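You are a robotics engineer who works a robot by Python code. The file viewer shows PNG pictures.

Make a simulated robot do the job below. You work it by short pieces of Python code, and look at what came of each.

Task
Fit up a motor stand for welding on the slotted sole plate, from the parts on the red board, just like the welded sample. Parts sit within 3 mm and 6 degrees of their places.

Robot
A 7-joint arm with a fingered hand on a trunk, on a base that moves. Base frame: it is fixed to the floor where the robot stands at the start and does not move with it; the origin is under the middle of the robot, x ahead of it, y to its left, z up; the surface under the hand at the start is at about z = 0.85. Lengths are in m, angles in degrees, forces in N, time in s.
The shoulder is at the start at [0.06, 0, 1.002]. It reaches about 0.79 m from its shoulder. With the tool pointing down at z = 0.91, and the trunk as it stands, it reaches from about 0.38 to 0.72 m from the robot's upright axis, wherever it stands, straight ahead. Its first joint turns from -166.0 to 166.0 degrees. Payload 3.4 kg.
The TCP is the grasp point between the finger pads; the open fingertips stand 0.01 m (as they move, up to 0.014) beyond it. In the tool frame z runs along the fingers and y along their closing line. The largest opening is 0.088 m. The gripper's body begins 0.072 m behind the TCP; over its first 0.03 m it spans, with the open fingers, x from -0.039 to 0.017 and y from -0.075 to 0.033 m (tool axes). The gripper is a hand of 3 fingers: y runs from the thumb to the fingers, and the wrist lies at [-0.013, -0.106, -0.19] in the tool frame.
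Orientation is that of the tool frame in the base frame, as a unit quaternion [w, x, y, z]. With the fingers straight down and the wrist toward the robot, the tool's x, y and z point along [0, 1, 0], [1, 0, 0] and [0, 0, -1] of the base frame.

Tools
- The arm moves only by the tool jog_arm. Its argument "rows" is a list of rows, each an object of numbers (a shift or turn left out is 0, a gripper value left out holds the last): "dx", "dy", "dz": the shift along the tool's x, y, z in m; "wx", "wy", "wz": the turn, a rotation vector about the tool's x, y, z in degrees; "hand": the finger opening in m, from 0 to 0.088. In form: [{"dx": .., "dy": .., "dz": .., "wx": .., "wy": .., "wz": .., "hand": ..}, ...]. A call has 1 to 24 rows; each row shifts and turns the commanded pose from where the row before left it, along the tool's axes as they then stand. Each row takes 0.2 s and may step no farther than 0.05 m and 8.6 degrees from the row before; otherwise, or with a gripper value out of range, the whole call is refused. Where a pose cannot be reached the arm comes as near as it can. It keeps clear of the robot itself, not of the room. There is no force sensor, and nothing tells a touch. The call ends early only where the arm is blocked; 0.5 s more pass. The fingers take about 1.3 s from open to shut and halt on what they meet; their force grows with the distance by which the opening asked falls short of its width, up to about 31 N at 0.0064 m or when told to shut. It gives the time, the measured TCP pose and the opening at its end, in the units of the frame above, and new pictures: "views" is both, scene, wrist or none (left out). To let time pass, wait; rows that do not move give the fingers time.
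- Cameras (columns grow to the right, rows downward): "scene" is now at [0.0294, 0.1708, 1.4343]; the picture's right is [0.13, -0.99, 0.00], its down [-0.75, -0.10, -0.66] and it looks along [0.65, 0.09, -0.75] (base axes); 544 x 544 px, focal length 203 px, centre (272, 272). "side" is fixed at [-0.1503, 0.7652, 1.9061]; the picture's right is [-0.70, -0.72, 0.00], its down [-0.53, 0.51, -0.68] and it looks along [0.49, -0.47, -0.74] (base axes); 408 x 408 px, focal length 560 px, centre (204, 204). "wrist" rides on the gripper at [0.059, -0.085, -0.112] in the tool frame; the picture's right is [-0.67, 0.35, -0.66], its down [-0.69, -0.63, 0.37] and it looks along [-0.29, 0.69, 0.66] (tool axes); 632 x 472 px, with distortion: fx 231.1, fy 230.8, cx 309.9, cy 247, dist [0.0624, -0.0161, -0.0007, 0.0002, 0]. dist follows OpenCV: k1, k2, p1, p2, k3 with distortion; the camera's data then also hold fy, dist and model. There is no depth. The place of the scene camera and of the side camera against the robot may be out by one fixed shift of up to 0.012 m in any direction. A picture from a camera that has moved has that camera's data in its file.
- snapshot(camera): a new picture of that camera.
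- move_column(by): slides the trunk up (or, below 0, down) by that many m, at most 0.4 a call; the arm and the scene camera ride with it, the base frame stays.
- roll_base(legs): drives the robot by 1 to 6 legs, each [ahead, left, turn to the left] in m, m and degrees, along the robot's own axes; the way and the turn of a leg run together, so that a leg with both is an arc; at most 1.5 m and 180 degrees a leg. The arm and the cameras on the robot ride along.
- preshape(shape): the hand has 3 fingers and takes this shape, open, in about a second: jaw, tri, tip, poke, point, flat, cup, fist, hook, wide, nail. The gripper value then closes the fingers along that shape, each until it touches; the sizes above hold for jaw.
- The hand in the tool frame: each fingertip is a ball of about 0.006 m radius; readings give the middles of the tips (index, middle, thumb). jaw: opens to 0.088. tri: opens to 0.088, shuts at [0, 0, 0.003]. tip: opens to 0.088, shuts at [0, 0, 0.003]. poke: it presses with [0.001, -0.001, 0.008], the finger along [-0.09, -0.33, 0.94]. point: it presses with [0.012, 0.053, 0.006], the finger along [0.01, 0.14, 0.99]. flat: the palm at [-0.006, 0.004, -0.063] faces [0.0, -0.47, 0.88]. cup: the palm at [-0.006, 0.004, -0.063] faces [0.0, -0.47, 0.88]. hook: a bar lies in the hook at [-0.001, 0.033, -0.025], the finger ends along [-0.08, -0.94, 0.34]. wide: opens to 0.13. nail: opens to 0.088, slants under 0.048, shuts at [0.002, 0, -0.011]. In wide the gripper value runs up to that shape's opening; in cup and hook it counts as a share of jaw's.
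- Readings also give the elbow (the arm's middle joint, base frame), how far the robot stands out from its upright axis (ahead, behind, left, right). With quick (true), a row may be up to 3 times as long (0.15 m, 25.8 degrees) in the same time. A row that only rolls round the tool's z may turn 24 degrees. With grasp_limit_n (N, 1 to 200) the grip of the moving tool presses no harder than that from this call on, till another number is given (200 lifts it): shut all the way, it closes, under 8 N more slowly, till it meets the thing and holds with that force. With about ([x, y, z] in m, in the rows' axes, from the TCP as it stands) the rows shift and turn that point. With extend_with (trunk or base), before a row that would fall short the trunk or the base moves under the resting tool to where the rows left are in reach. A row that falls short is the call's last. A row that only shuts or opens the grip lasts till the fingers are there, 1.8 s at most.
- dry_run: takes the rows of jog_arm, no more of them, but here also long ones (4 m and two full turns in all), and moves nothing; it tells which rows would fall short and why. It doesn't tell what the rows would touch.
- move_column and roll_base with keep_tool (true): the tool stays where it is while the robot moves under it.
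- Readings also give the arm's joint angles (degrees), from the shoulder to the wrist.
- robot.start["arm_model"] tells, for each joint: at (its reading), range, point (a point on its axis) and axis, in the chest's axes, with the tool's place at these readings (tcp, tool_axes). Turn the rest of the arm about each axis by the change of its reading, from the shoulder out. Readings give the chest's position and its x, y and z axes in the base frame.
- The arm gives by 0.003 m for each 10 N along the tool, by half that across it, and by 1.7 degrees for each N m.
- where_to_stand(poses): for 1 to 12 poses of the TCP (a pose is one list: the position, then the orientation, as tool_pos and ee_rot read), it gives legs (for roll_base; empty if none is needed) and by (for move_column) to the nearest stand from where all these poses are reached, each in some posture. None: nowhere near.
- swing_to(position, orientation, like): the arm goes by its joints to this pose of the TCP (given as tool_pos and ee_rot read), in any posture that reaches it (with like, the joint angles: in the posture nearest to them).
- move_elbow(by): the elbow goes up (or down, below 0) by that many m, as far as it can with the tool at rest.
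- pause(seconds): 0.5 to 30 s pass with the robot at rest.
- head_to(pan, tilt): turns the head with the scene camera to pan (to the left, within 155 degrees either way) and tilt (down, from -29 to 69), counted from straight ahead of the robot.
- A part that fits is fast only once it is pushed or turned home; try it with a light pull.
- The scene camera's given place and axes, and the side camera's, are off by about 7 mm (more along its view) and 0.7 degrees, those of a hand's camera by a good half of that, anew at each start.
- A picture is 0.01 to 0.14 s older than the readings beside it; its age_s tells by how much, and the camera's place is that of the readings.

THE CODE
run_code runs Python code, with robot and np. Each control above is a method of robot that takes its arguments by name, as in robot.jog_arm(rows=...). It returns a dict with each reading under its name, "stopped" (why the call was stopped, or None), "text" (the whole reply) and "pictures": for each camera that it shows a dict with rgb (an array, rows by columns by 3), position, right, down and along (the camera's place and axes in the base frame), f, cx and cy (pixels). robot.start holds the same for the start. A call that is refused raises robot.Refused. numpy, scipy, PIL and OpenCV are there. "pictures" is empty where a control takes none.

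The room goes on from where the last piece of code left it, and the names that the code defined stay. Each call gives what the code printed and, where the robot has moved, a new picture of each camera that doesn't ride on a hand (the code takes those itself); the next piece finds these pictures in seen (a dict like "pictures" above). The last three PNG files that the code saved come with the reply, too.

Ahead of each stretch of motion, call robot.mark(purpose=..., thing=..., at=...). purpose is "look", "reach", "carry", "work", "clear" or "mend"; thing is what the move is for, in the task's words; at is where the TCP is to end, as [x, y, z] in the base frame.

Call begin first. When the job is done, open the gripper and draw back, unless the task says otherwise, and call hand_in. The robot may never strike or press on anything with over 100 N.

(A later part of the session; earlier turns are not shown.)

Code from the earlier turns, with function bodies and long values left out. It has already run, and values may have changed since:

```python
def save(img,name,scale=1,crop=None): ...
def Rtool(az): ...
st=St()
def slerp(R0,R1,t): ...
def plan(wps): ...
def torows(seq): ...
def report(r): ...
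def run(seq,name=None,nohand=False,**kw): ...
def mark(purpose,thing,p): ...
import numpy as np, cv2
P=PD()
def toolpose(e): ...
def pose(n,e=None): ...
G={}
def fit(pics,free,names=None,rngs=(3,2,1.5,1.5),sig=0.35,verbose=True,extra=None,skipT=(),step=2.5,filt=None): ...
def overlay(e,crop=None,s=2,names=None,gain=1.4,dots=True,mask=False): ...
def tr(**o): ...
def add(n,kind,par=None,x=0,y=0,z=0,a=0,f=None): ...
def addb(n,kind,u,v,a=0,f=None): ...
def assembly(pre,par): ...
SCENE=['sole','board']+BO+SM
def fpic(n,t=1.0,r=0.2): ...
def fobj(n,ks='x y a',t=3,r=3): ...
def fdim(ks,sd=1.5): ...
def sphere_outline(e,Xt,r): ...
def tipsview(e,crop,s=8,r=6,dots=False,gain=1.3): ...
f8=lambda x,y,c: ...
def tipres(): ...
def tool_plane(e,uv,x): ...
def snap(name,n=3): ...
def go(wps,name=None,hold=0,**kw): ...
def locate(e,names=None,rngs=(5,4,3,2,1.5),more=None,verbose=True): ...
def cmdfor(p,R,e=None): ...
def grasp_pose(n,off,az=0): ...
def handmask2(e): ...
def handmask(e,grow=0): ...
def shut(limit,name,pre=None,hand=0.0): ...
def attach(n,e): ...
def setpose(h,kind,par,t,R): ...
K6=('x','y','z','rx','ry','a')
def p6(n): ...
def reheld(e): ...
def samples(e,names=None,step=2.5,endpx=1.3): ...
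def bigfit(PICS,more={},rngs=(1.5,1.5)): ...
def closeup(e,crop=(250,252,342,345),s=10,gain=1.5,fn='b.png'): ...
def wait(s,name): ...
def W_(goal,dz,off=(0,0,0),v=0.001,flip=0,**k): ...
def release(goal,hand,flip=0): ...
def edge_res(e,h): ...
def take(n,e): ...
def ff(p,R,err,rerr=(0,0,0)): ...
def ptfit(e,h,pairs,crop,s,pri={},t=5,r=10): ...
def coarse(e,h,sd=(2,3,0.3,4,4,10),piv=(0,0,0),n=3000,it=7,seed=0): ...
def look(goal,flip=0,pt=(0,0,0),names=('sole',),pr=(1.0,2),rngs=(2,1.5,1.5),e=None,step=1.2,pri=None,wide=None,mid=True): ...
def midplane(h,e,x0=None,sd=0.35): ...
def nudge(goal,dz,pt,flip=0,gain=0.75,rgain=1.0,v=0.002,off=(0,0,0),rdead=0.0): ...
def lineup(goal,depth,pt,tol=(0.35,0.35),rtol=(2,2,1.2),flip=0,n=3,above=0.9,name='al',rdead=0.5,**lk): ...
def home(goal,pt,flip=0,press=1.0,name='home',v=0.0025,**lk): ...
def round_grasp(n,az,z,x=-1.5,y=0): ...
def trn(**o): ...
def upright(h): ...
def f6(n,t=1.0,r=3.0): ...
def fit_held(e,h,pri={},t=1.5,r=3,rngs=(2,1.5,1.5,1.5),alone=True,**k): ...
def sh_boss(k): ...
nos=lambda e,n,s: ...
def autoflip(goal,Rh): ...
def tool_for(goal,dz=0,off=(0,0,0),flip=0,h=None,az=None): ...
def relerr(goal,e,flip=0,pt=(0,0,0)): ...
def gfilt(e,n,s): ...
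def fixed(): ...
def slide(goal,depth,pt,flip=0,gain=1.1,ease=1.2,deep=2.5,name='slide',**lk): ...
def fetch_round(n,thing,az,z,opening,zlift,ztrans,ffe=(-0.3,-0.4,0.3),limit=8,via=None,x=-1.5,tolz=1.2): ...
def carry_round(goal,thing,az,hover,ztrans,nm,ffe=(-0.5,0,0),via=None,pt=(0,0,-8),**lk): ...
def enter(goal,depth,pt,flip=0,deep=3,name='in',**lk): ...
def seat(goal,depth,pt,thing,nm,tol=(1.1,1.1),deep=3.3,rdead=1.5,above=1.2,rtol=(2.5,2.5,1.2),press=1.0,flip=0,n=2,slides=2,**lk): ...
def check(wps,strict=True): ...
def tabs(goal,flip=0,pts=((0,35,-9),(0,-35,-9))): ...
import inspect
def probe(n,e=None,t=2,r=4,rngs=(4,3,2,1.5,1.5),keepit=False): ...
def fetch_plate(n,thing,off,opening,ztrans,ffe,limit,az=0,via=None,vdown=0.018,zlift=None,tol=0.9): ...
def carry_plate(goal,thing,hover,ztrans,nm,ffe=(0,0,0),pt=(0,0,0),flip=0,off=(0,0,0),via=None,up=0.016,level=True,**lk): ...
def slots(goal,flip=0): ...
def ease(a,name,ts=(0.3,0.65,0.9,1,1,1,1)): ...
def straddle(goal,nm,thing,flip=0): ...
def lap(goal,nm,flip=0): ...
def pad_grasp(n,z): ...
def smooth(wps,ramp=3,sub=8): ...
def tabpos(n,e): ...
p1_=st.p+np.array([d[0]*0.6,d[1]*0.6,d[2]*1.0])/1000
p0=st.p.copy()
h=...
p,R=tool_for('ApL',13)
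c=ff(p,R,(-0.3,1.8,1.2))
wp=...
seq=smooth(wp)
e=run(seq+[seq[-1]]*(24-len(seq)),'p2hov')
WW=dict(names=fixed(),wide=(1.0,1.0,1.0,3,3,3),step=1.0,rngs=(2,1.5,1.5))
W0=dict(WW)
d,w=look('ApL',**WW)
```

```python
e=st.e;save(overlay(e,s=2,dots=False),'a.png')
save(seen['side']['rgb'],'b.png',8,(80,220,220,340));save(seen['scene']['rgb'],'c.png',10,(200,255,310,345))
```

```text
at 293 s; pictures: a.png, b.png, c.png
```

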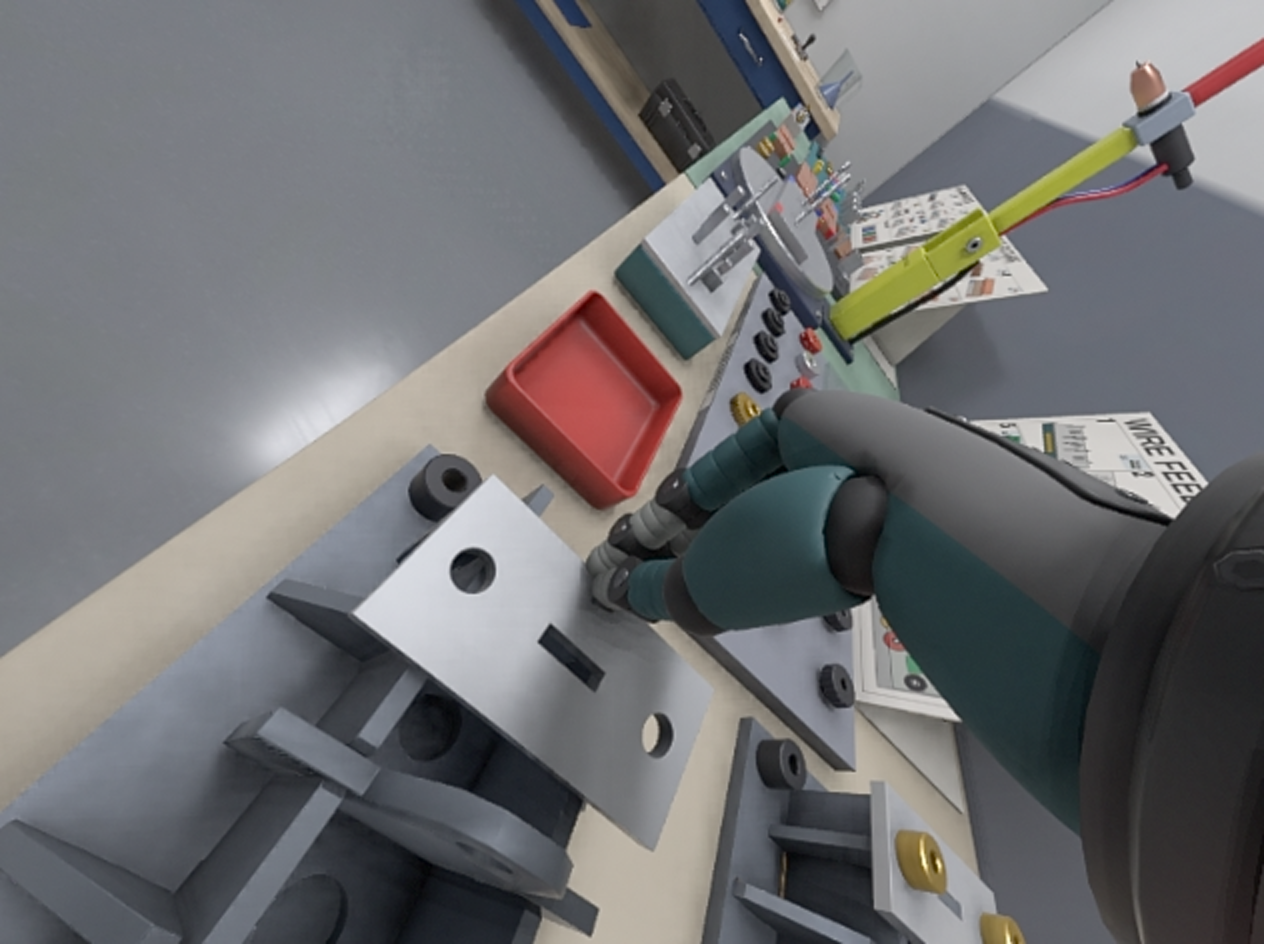

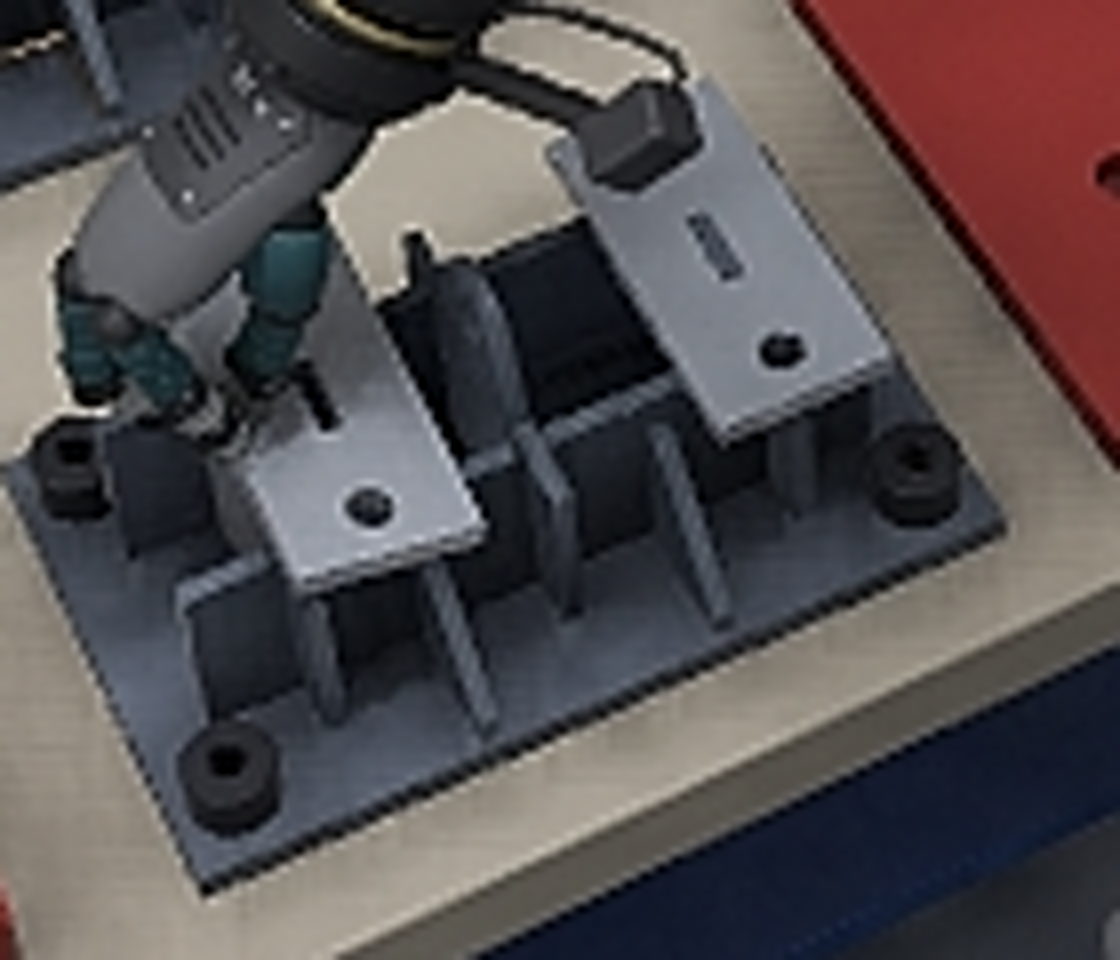

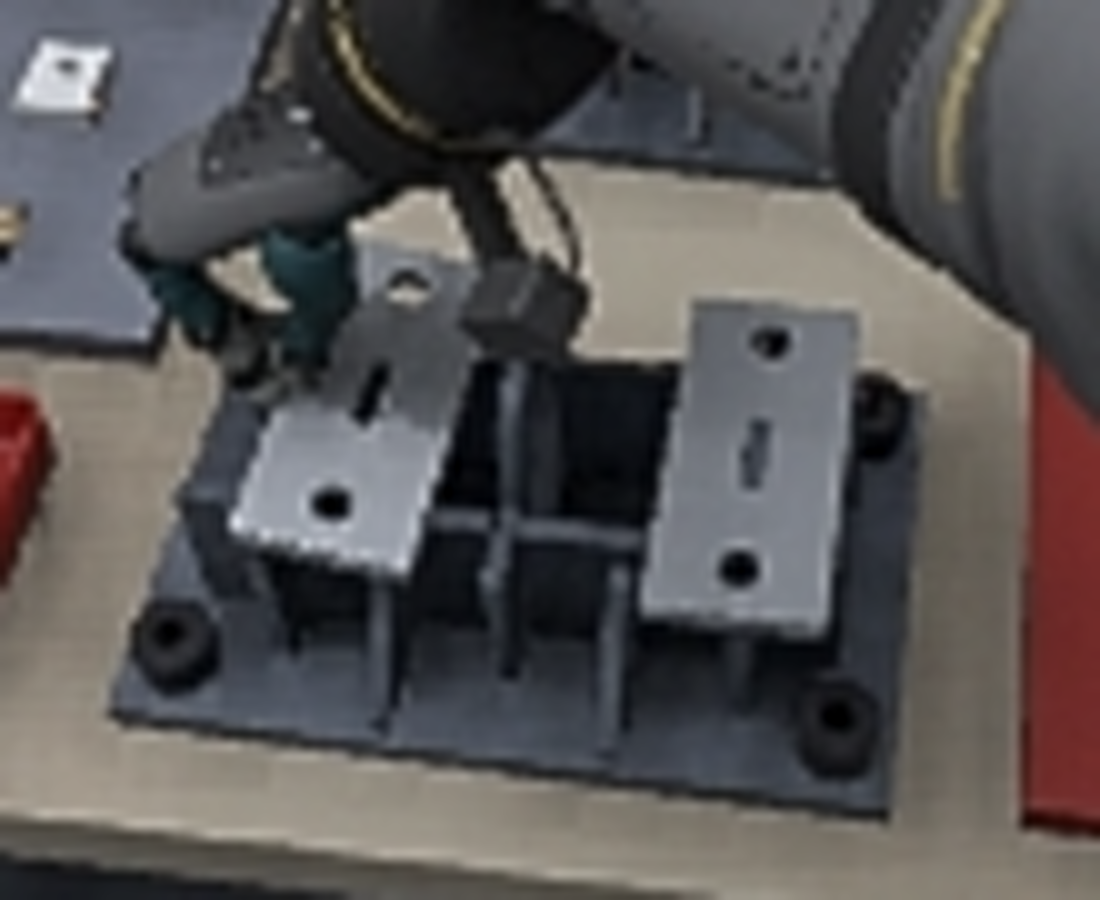

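```python
e=st.e;st.held=None
add('p2d','pad','sole',0,48,64,0);SCENE.append('p2d');e['scene']=list(SCENE)
T_=P['p.t'];a_,b_=P['p.L']/2,P['p.W']/2
ptfit(e,'p2d',[((-a_,b_,T_),(496,477)),((-a_,-b_,T_),(355,611)),((a_,-b_,T_),(655,848)),((a_,b_,T_),(714,691)),((-40,0,T_),(472,571)),((40,0,T_),(656,735))],(0,0),2,t=20,r=20)
locate(e,fixed());fit([e],f6('p2d',2,3),names=['p2d'],rngs=(3,2,1.5,1.5),step=1.0);print(p6('p2d'))
t,R=pose('p2d');ts,Rs=pose('sole');toS=lambda q:Rs.T@(q-ts)
for sx in(-1,1):
    for sy in(-1,1): print(sx,sy,np.round(toS(t+R@[sx*a_,sy*b_,0]),1),np.round(toS(t+R@[sx*a_,sy*b_,T_]),1))
p,Rt=toolpose(e);print('tcp',np.round(toS(p),1))
for q in e['tips']*1000: print('tip sole',np.round(toS(p+Rt@q),1),'pad frame',np.round(R.T@(p+Rt@q-t),1))
for n in ['ArL','Alug','AwN','AwF','AgNL','AgNR','AbkNL']: probe(n,e,1,2,(3,2,1.5,1.5))
save(overlay(e,crop=(100,200,420,472),s=4),'a.png')
```

```text
pts [ 3.94 49.17 61.84  9.59 -2.03 -2.61] [-1.3 -0.1  0.5  0.1 -1.1  1.   0.2 -0.7  1.  -0.1  0.5 -0.5]
fit n 1080 median |r| 0.261 inl 0.71 last step 0.045
p2hov tool [341.09 535.47 945.26] act-cmd [0.01 2.27 2.57] [-0.38 -0.06 -0.44] act-read [-0.83 -0.3  -0.23 -0.24  0.03 -0.11]
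fit n 891 median |r| 0.144 inl 0.89 last step 0.022
[ 2.82 47.79 64.34  9.02 -0.37 -1.94]
-1 -1 [-53.   24.1  60.2] [-53.   22.9  68. ]
-1 1 [-51.2  75.2  68.3] [-51.3  74.   76.1]
1 -1 [56.9 20.4 60.3] [56.8 19.1 68.1]
1 1 [58.6 71.5 68.5] [58.6 70.2 76.2]
tcp [-1.6 70.9 85. ]
tip sole [-6.3 73.1 82.5] pad frame [-10.   27.5  14. ]
tip sole [ 9.3 75.5 82.9] pad frame [ 5.5 30.5 14. ]
tip sole [ 0.7 69.8 83.3] pad frame [-2.9 24.6 15.2]
fit n 27 median |r| 0.204 inl 0.63 last step 2.893
ArL [-0.26 -0.43 -0.24  0.65  1.12 -0.57] sd [0.19 0.81 0.96 1.9  0.97 1.04]
fit n 532 median |r| 0.208 inl 0.83 last step 0.010
Alug [-0.13 -0.47 -0.11 -0.29  0.06 -0.13] sd [0.06 0.02 0.09 0.02 0.06 0.02]
fit n 249 median |r| 0.070 inl 0.95 last step 0.020
AwN [-0.7   0.33 -2.12  0.86  1.21  0.5 ] sd [0.29 0.24 0.37 0.21 0.25 0.06]
fit n 80 median |r| 0.148 inl 0.88 last step 0.197
AwF [ 0.3  -0.27 -0.28 -0.37  0.1   0.3 ] sd [0.39 0.19 0.66 0.2  0.29 0.23]
fit n 85 median |r| 0.105 inl 0.96 last step 0.044
AgNL [-0.65 -0.12 -1.89 -1.35  0.13 -1.7 ] sd [0.16 0.27 0.65 0.5  0.88 0.7 ]
fit n 93 median |r| 0.178 inl 0.86 last step 0.122
AgNR [ 0.92 -0.69 -3.96 -0.7  -0.51 -0.31] sd [0.68 0.29 0.54 0.44 0.87 0.39]
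fit n 139 median |r| 0.098 inl 0.77 last step 0.019
AbkNL [ 0.26 -0.55 -0.3  -3.41  0.23  0.  ] sd [0.1  0.28 0.42 0.3  0.43 0.  ]
at 293 s; pictures: a.png
```

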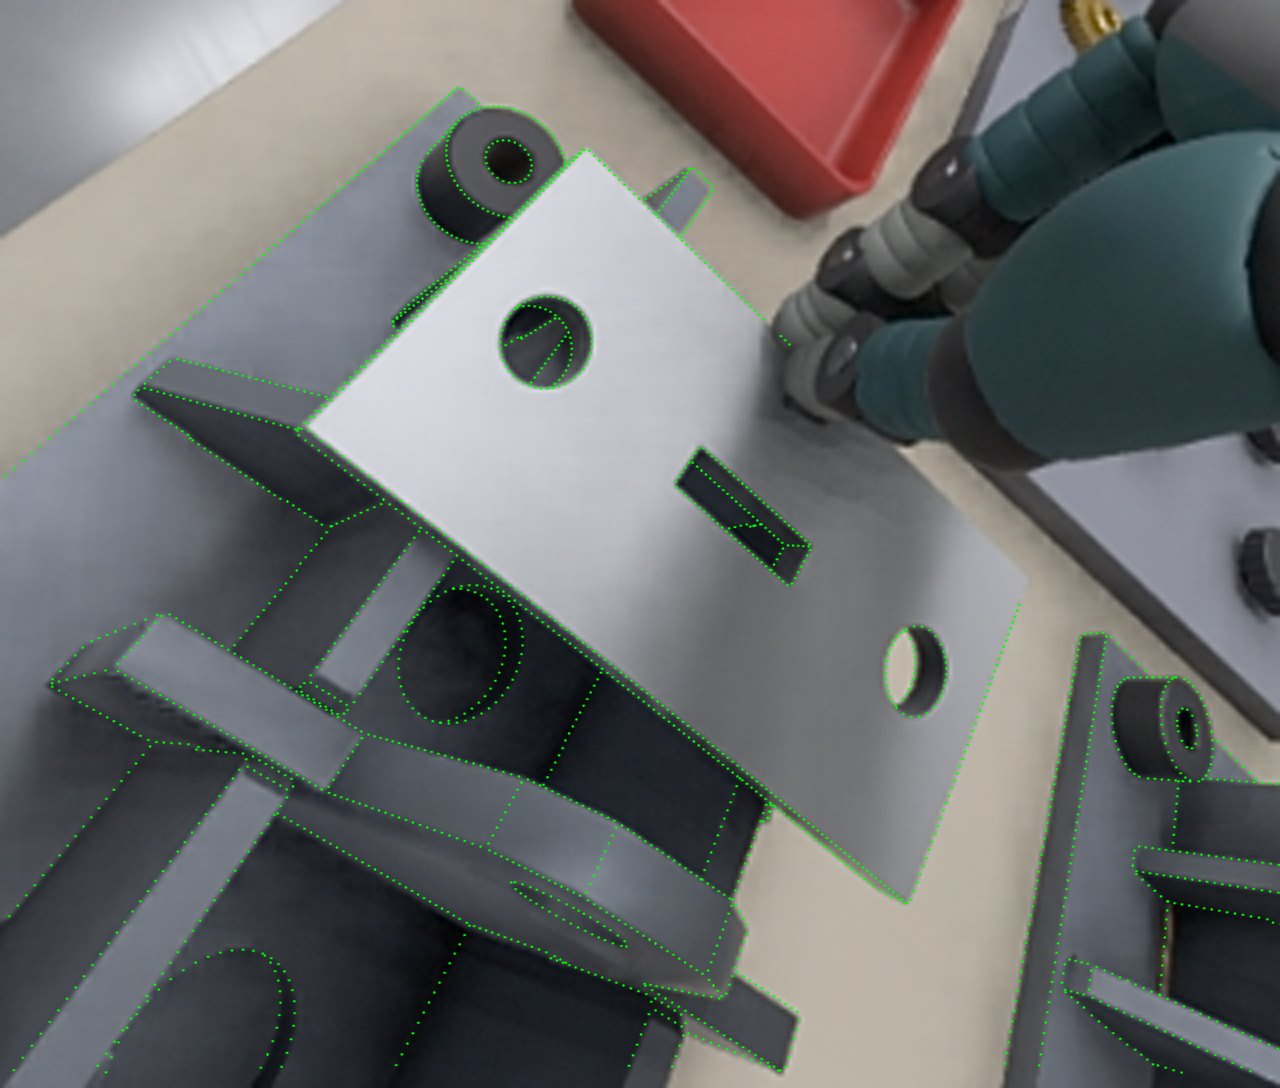

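```python
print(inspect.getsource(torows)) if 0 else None
t,R=pose('p2d');gR=R@Rtool(0);print(np.round(gR,2))
above=t+R@[0,1.2,38]
fin=tool_for
wp=[dict(p=st.p+[0,0,0.013],v=0.008,r=0.006),dict(p=above/1000,R=gR,hand=0.088,v=0.02)]
check(wp+[dict(p=(t+R@[0,1.2,-2])/1000),dict(p=(t+R@[0,1.2,8])/1000),dict(p=pose('ApL')[0]/1000+[0,0,0.012],az=-1),dict(p=pose('ApL')[0]/1000+[0,0,-0.002],az=-1)])
mark('mend','top pad',(t+R@[0,1.2,0])/1000)
seq=plan(wp)
# open late, once the thumb has swung away from the lug
n=len(seq);seq=[(p,Rr,float(np.clip((i+1-n*0.4)/(n*0.6),0,1)*0.088)) for i,(p,Rr,hh) in enumerate(seq)]
run(seq)
r=robot.preshape(shape='wide');st.last=r;st.hand=0.13;report(r);print(r['text'])
e=snap('p2wide');locate(e,fixed());x=probe('p2d',e,2,3,(3,2,1.5,1.5),keepit=True);print(p6('p2d'),np.round(e['tips']*1000,1).tolist())
save(overlay(e,s=2),'a.png')
```

```text
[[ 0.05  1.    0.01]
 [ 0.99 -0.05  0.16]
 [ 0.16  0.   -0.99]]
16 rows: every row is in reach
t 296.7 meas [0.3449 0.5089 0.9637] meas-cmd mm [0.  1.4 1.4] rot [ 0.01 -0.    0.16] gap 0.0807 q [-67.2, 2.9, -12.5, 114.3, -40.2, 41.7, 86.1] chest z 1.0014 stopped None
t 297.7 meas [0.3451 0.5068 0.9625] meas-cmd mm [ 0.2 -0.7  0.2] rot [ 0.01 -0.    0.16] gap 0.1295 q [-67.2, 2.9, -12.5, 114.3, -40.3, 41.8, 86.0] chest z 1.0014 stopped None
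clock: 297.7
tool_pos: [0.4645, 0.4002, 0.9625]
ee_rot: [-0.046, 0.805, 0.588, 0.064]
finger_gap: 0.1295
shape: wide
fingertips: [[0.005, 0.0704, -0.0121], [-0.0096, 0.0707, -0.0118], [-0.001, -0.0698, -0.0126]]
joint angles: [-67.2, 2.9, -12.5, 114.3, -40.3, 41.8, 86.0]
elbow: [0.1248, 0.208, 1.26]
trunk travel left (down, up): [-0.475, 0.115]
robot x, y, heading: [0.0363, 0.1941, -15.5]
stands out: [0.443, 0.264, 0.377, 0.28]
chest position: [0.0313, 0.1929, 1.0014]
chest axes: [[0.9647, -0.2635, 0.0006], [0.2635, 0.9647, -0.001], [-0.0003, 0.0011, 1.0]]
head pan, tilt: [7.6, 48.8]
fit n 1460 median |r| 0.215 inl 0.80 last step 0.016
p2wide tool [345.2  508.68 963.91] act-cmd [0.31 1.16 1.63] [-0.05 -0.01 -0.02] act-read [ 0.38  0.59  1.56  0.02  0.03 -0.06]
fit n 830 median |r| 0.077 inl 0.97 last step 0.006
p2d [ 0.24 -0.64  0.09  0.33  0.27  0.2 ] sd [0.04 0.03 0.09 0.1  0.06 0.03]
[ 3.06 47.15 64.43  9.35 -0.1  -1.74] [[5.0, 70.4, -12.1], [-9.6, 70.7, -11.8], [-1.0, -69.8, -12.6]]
at 298 s; pictures: scene, side, a.png
```

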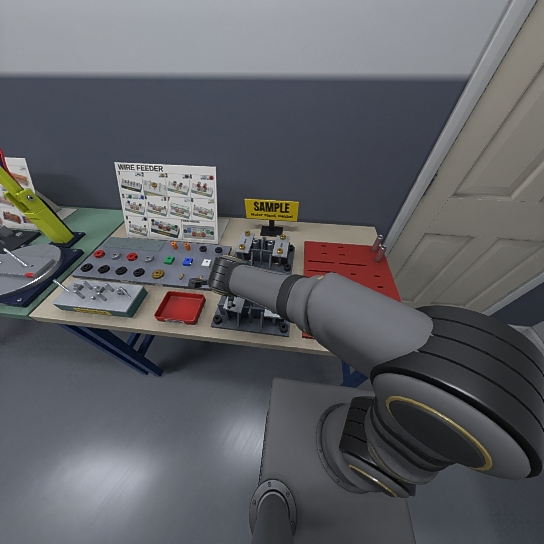

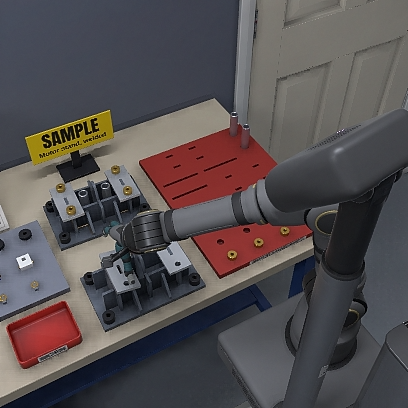

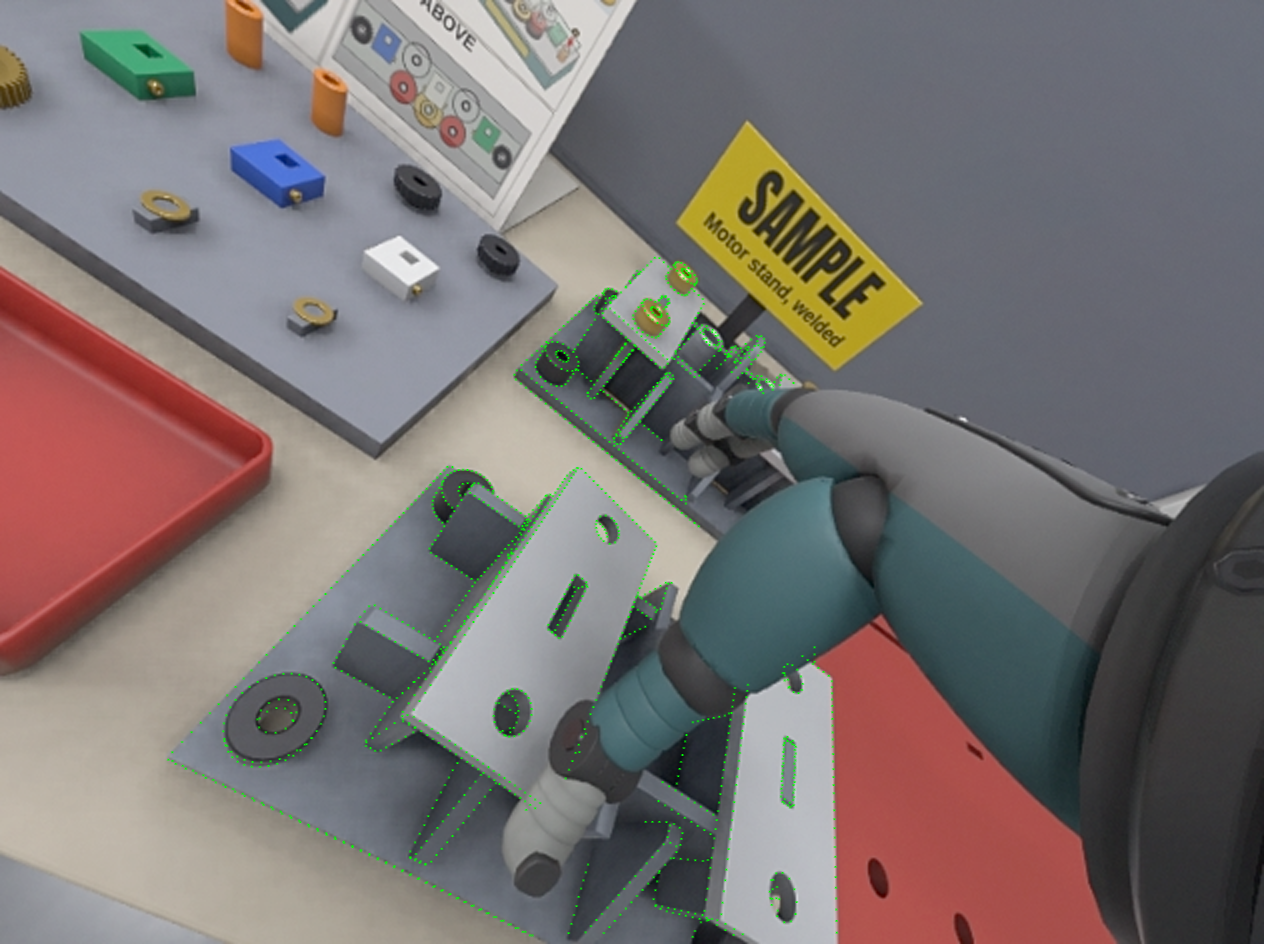

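```python
t,R=pose('p2d');gR=R@Rtool(0)
c=cmdfor(t+R@[0.3,1.4,1.0],gR)
e=go([dict(**c,v=0.009,hand=0.120)],'p2astride',hold=3)
locate(e,fixed());x=probe('p2d',e,1,2,(2,1.5,1.5),keepit=True);print(p6('p2d'),np.round(e['tips']*1000,1).tolist())
t,R=pose('p2d');p,Rt=toolpose(e)
for q in e['tips']*1000: print('tip pad frame',np.round(R.T@(p+Rt@q-t),1))
save(overlay(e,s=2),'a.png')
```

```text
t 299.4 meas [0.3464 0.5136 0.9253] meas-cmd mm [0.9 2.  1.1] rot [-0.01  0.21 -0.14] gap 0.1193 q [-66.9, 7.5, -12.6, 116.5, -43.5, 36.0, 91.8] chest z 1.0014 stopped None
fit n 1748 median |r| 0.244 inl 0.79 last step 0.020
p2astride tool [346.5 514.  925.1] act-cmd [1.04 2.31 0.87] [-0.21  0.3  -0.28] act-read [-0.29 -0.12 -0.2  -0.14  0.11 -0.04]
fit n 720 median |r| 0.097 inl 0.94 last step 0.009
p2d [ 0.63 -0.14 -0.19 -0.23 -0.07 -0.24] sd [0.04 0.03 0.07 0.09 0.04 0.02]
[ 3.69 47.   64.23  9.12 -0.17 -1.98] [[4.8, 64.1, -6.5], [-9.2, 66.1, -6.3], [0.0, -65.2, -7.7]]
tip pad frame [64.5  7.3  6.4]
tip pad frame [66.5 -6.7  6.1]
tip pad frame [-64.8   2.7   8.3]
at 299 s; pictures: scene, side, a.png
```

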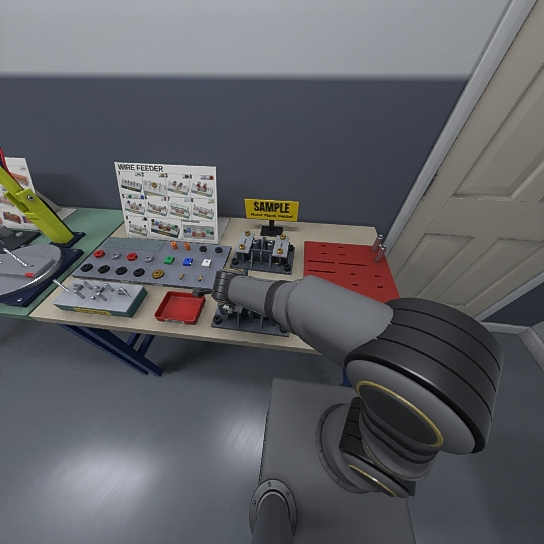

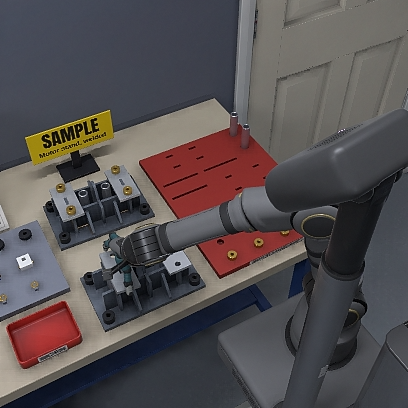

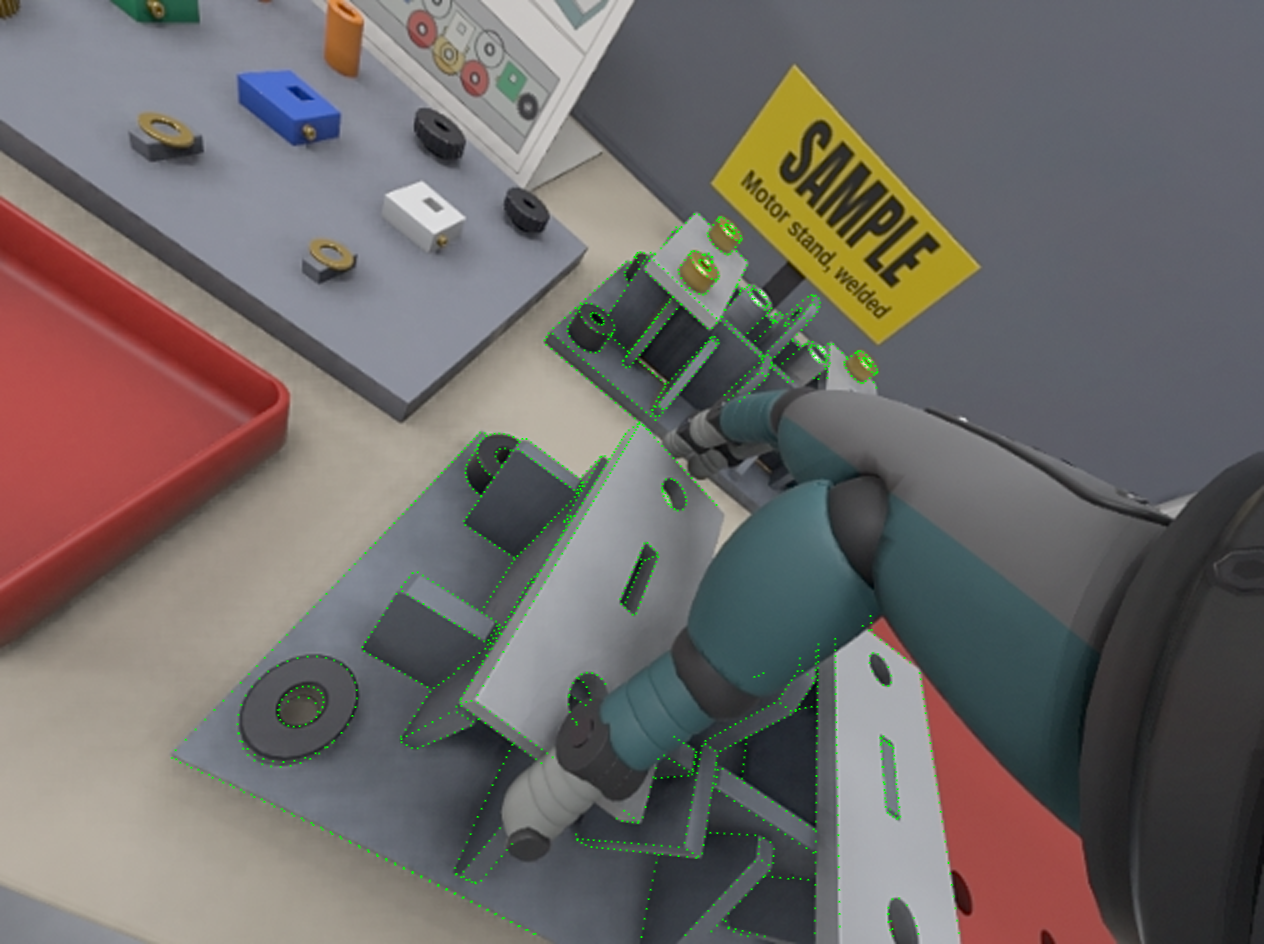

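```python
dp=R@[-0.3,-1.2,0.9]
e=shut(11,'p2grip',dict(p=st.p+dp/1000))
locate(e,fixed());h=take('p2d',e);st.pri={}
fit_held(e,h,filt=gfilt);print(np.round(e['tips']*1000,1).tolist())
t,R=pose(h,e);p,Rt=toolpose(e)
for q in e['tips']*1000: print('tip pad frame',np.round(R.T@(p+Rt@q-t),1))
d,w=relerr('ApL',e);print(d,w)
save(overlay(e,crop=(170,170,450,450),s=4),'a.png')
```

```text
t 301.4 meas [0.3464 0.5104 0.9275] meas-cmd mm [1.3 0.1 2.6] rot [-0.03  0.36 -0.03] gap 0.1058 q [-66.7, 6.9, -12.6, 116.8, -43.1, 36.2, 91.1] chest z 1.0015 stopped None
fit n 1742 median |r| 0.244 inl 0.79 last step 0.013
p2grip_2 tool [345.99 511.76 927.16] act-cmd [0.9  1.39 2.23] [-0.19  0.4  -0.24] act-read [-0.1   1.18  0.45 -0.    0.01 -0.07]
in hand [ 0.09 -0.7  -2.62 -0.07 -0.44  0.05]
fit n 537 median |r| 0.098 inl 0.85 last step 0.009
p2d@p2grip_2 [-0.25 -1.41 -2.89 -0.46  0.76  0.28] [0.06 0.05 0.1  0.11 0.08 0.03]
[[5.2, 57.2, -1.6], [-8.3, 56.7, -1.1], [0.7, -61.5, -4.0]]
tip pad frame [57.4  6.3  5.3]
tip pad frame [56.9 -7.2  4.7]
tip pad frame [-61.3   2.4   6.1]
[  3.3262 -23.591    3.6716] [ 8.7621  1.1719 -1.6451]
at 301 s; pictures: scene, side, a.png
```

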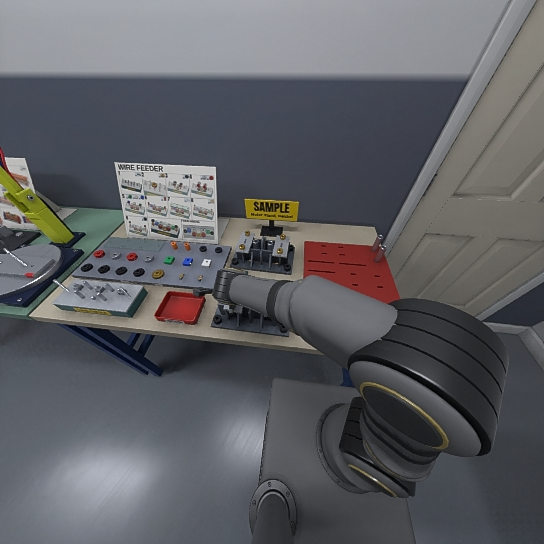

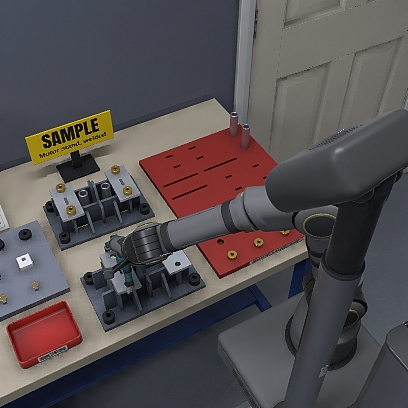

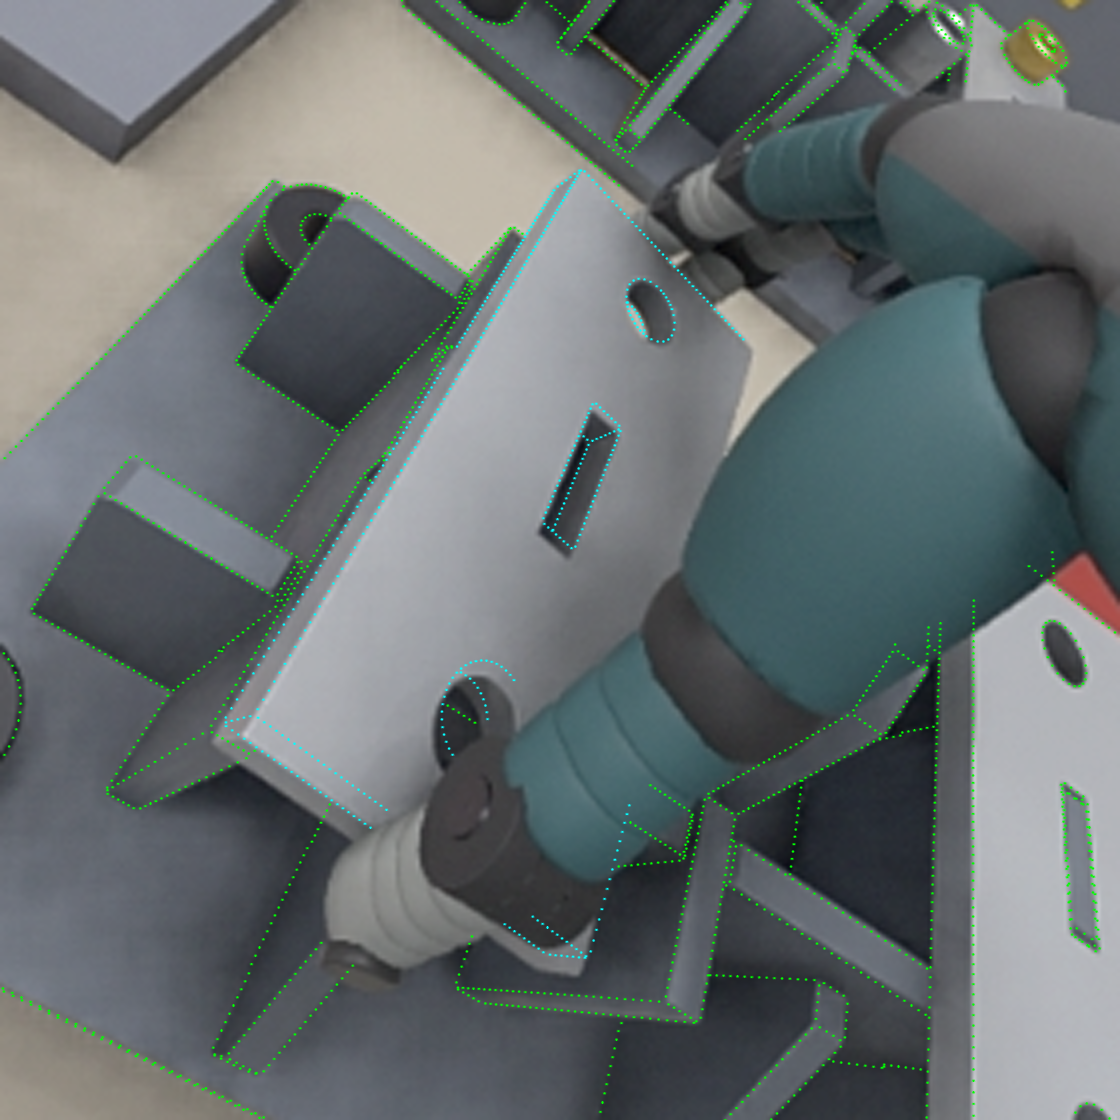

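```python
for k,v in zip(K6,(-2.4,-0.9,-2.7,0,-0.3,0.1)): P[h+'.'+k]=v
fit_held(e,h,filt=gfilt,rngs=(3,2,1.5,1.5));d,w=relerr('ApL',e);print(d,w,np.median(np.abs(G['res'][1])))
save(overlay(e,crop=(170,170,450,450),s=4),'a.png')
assert np.median(np.abs(G['res'][1]))<0.16
WW=dict(names=fixed(),wide=(1.0,1.0,1.0,4,2,2),step=1.0,rngs=(2,1.5,1.5));W0=dict(WW);W0.pop('wide')
c=cmdfor(*tool_for('ApL',11.5))
mid=dict(p=st.p+[0,0.002,0.0085],R=slerp(st.R,c['R'],0.45),v=0.003,r=0.004)
wp=[mid,dict(**c,v=0.005)];check(wp);seq=smooth(wp,ramp=1);print(len(seq))
mark('mend','top pad',tool_for('ApL')[0]/1000)
e=run(seq+[seq[-1]]*3,'p2hov');d,w=look('ApL',**WW);print(np.round(st.e['tips']*1000,1).tolist())
save(overlay(e,crop=(170,170,450,450),s=4),'b.png')
```

```text
fit n 617 median |r| 0.091 inl 0.93 last step 0.011
p2d@p2grip_2 [-2.08 -1.24 -2.54 -0.2  -0.41  0.68] [0.04 0.04 0.06 0.1  0.05 0.03]
[  1.5001 -23.4206   4.0636] [ 8.9953 -0.0277 -1.3352] 0.09102555967306653
7 rows: every row is in reach
8
t 304.2 meas [0.3423 0.5357 0.9372] meas-cmd mm [-1.6  1.4  5. ] rot [ 0.15  0.88 -0.05] gap 0.0667 q [-73.4, 14.4, -16.1, 104.7, -36.9, 47.7, 81.8] chest z 1.0014 stopped None
p2hov_2 tool [342.9  535.61 936.72] act-cmd [-1.06  1.34  4.51] [-0.01  0.86 -0.16] med 0.26
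coarse [-0.68 -3.67 -0.35  9.11  1.97  2.73] score 0.07
fit n 266 median |r| 0.168 inl 0.71 last step 0.042
in hand [-0.14 -4.31 -0.63  8.12  1.1   2.72] sd [0.1  0.12 0.15 0.16 0.16 0.09]  | off [-0.03 -3.18 15.66] rot [8.54 1.73 2.05]
[[4.6, 34.0, 4.1], [-9.2, 36.2, 3.6], [-4.2, -41.1, 2.5]]
at 304 s; pictures: scene, side, a.png, b.png
```

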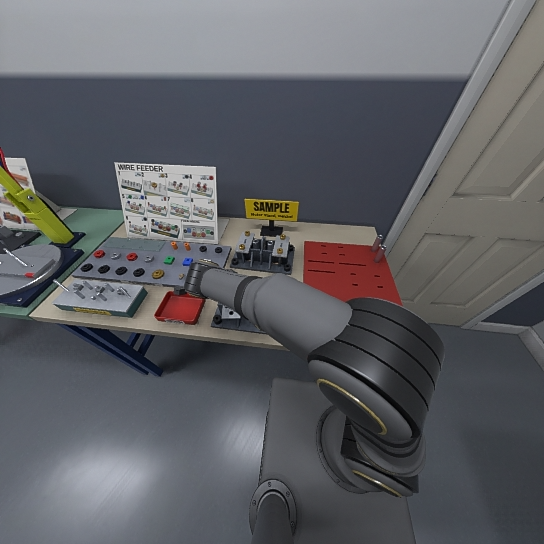

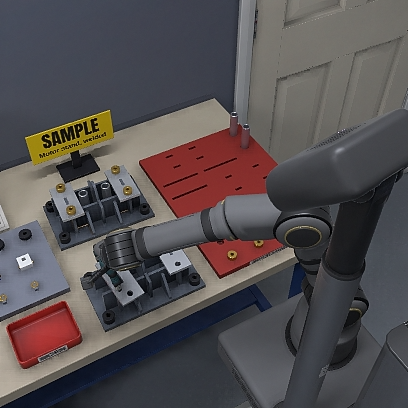

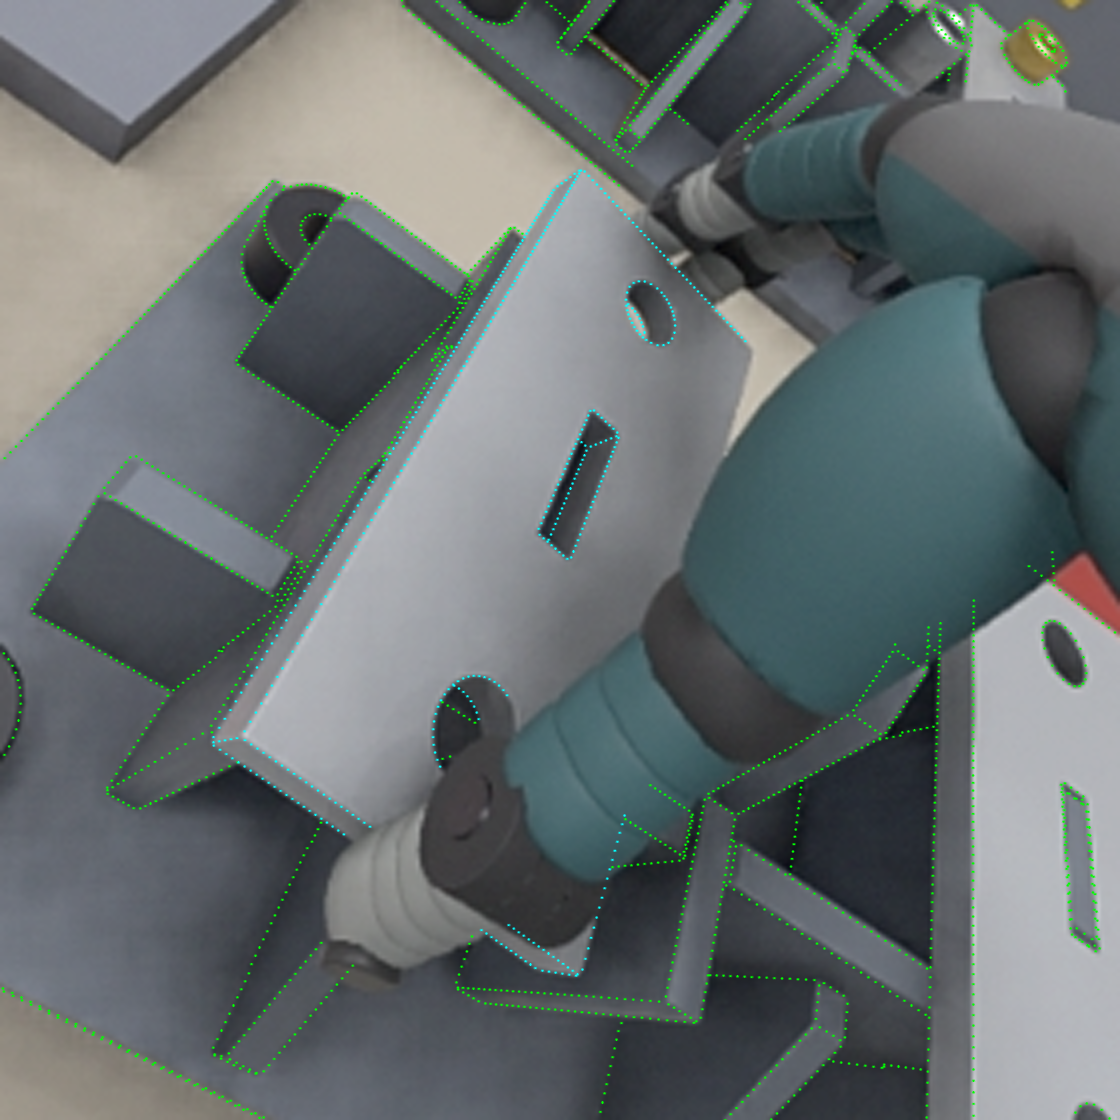

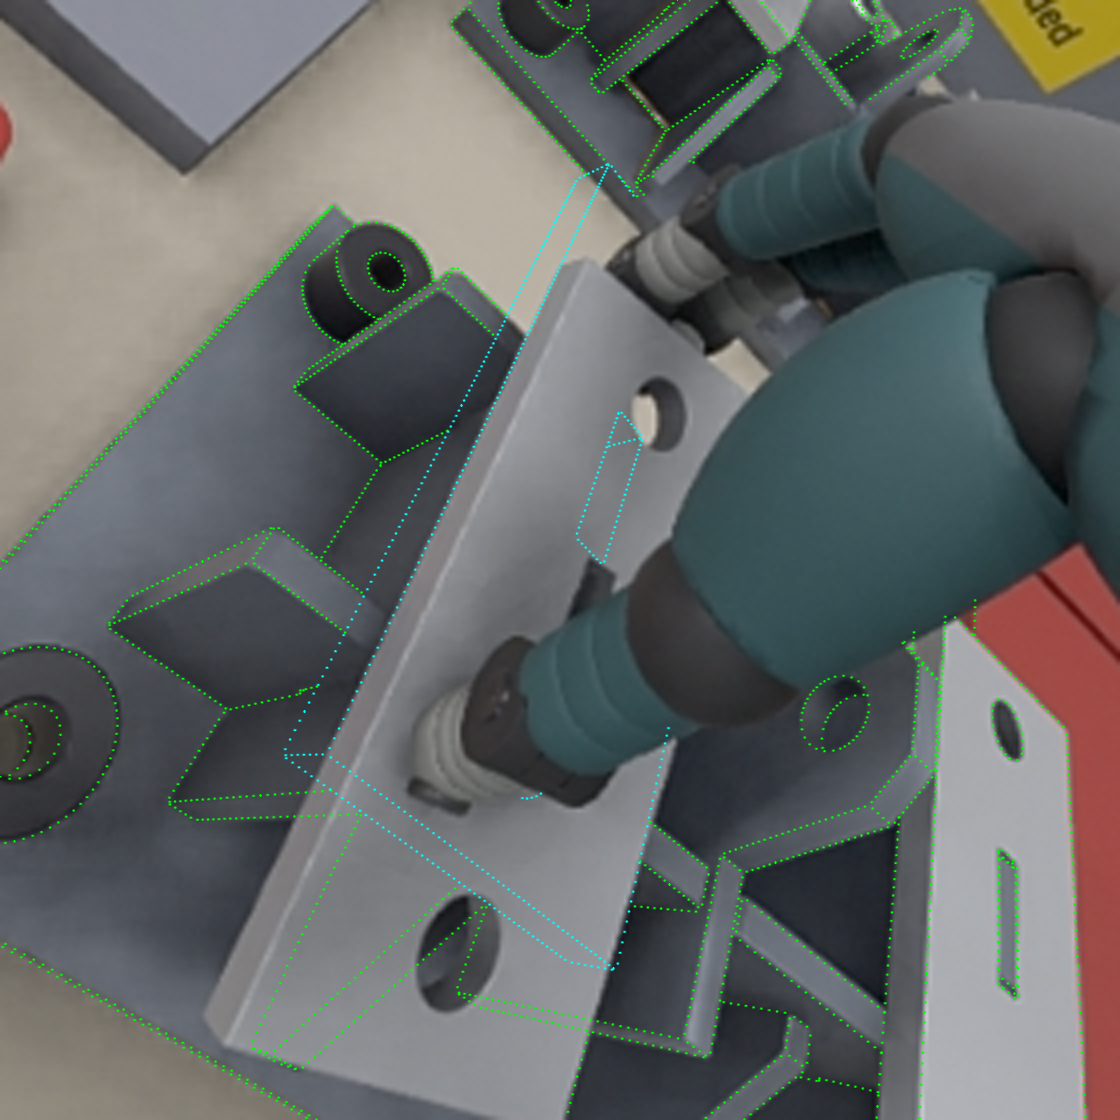

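```python
e=st.e;st.held=None
add('p2e','pad','sole',-22,62,66,0);P['p2e.rx']=9;SCENE.append('p2e');e['scene']=list(SCENE)
ptfit(e,'p2e',[((a_,b_,T_),(585,258)),((-a_,b_,T_),(228,1045)),((-a_,b_,0),(205,1018)),((a_,b_,0),(566,265)),((-40,0,T_),(458,953)),((40,0,T_),(660,413)),((12.45,3.45,T_),(590,563)),((12.45,-3.45,T_),(613,574))],(170,170),4,t=20,r=20)
locate(e,fixed());fit([e],f6('p2e',2,3),names=['p2e'],rngs=(3,2,1.5,1.5),step=1.0);print(p6('p2e'))
def padinfo(n,e):
    t,R=pose(n,e);ts,Rs=pose('sole');toS=lambda q:Rs.T@(q-ts)
    for sx in(-1,1):
        for sy in(-1,1): print(sx,sy,np.round(toS(t+R@[sx*a_,sy*b_,0]),1),np.round(toS(t+R@[sx*a_,sy*b_,T_]),1))
    p,Rt=toolpose(e);print('tcp',np.round(toS(p),1))
    for q in e['tips']*1000: print('tip sole',np.round(toS(p+Rt@q),1),'pad frame',np.round(R.T@(p+Rt@q-t),1))
padinfo('p2e',e)
save(overlay(e,s=2),'a.png');save(seen['side']['rgb'],'b.png',8,(70,220,210,340))
```

```text
pts [-17.37  55.32  65.33   6.35 -14.37  10.64] [ 1.  -0.  -0.3  0.9 -0.1 -0.7 -1.5  0.1  0.3 -0.7  0.1  0.7 -0.6 -1.1  1.   0.9]
fit n 1576 median |r| 0.247 inl 0.78 last step 0.071
p2hov_2 tool [342.93 535.63 936.8 ] act-cmd [-1.03  1.35  4.59] [ 0.02  0.89 -0.17] act-read [ 0.46 -0.03 -0.6  -0.12  0.02 -0.1 ]
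fit n 715 median |r| 0.150 inl 0.99 last step 0.006
[-17.57  55.61  66.1    4.64 -13.81   9.86]
-1 -1 [-65.5  21.3  51.5] [-67.4  20.7  59.1]
-1 1 [-74.6  72.2  53.4] [-76.5  71.6  61. ]
1 -1 [39.5 39.  78.8] [37.6 38.4 86.4]
1 1 [30.4 89.9 80.8] [28.5 89.3 88.4]
tcp [ 0.2 71.1 76.6]
tip sole [34.2 75.4 72. ] pad frame [54.1 10.6 -8.2]
tip sole [36.2 61.5 72.3] pad frame [53.9 -3.4 -7.3]
tip sole [-41.   67.3  74.7] pad frame [-18.3  16.   13. ]
at 304 s; pictures: a.png, b.png
```

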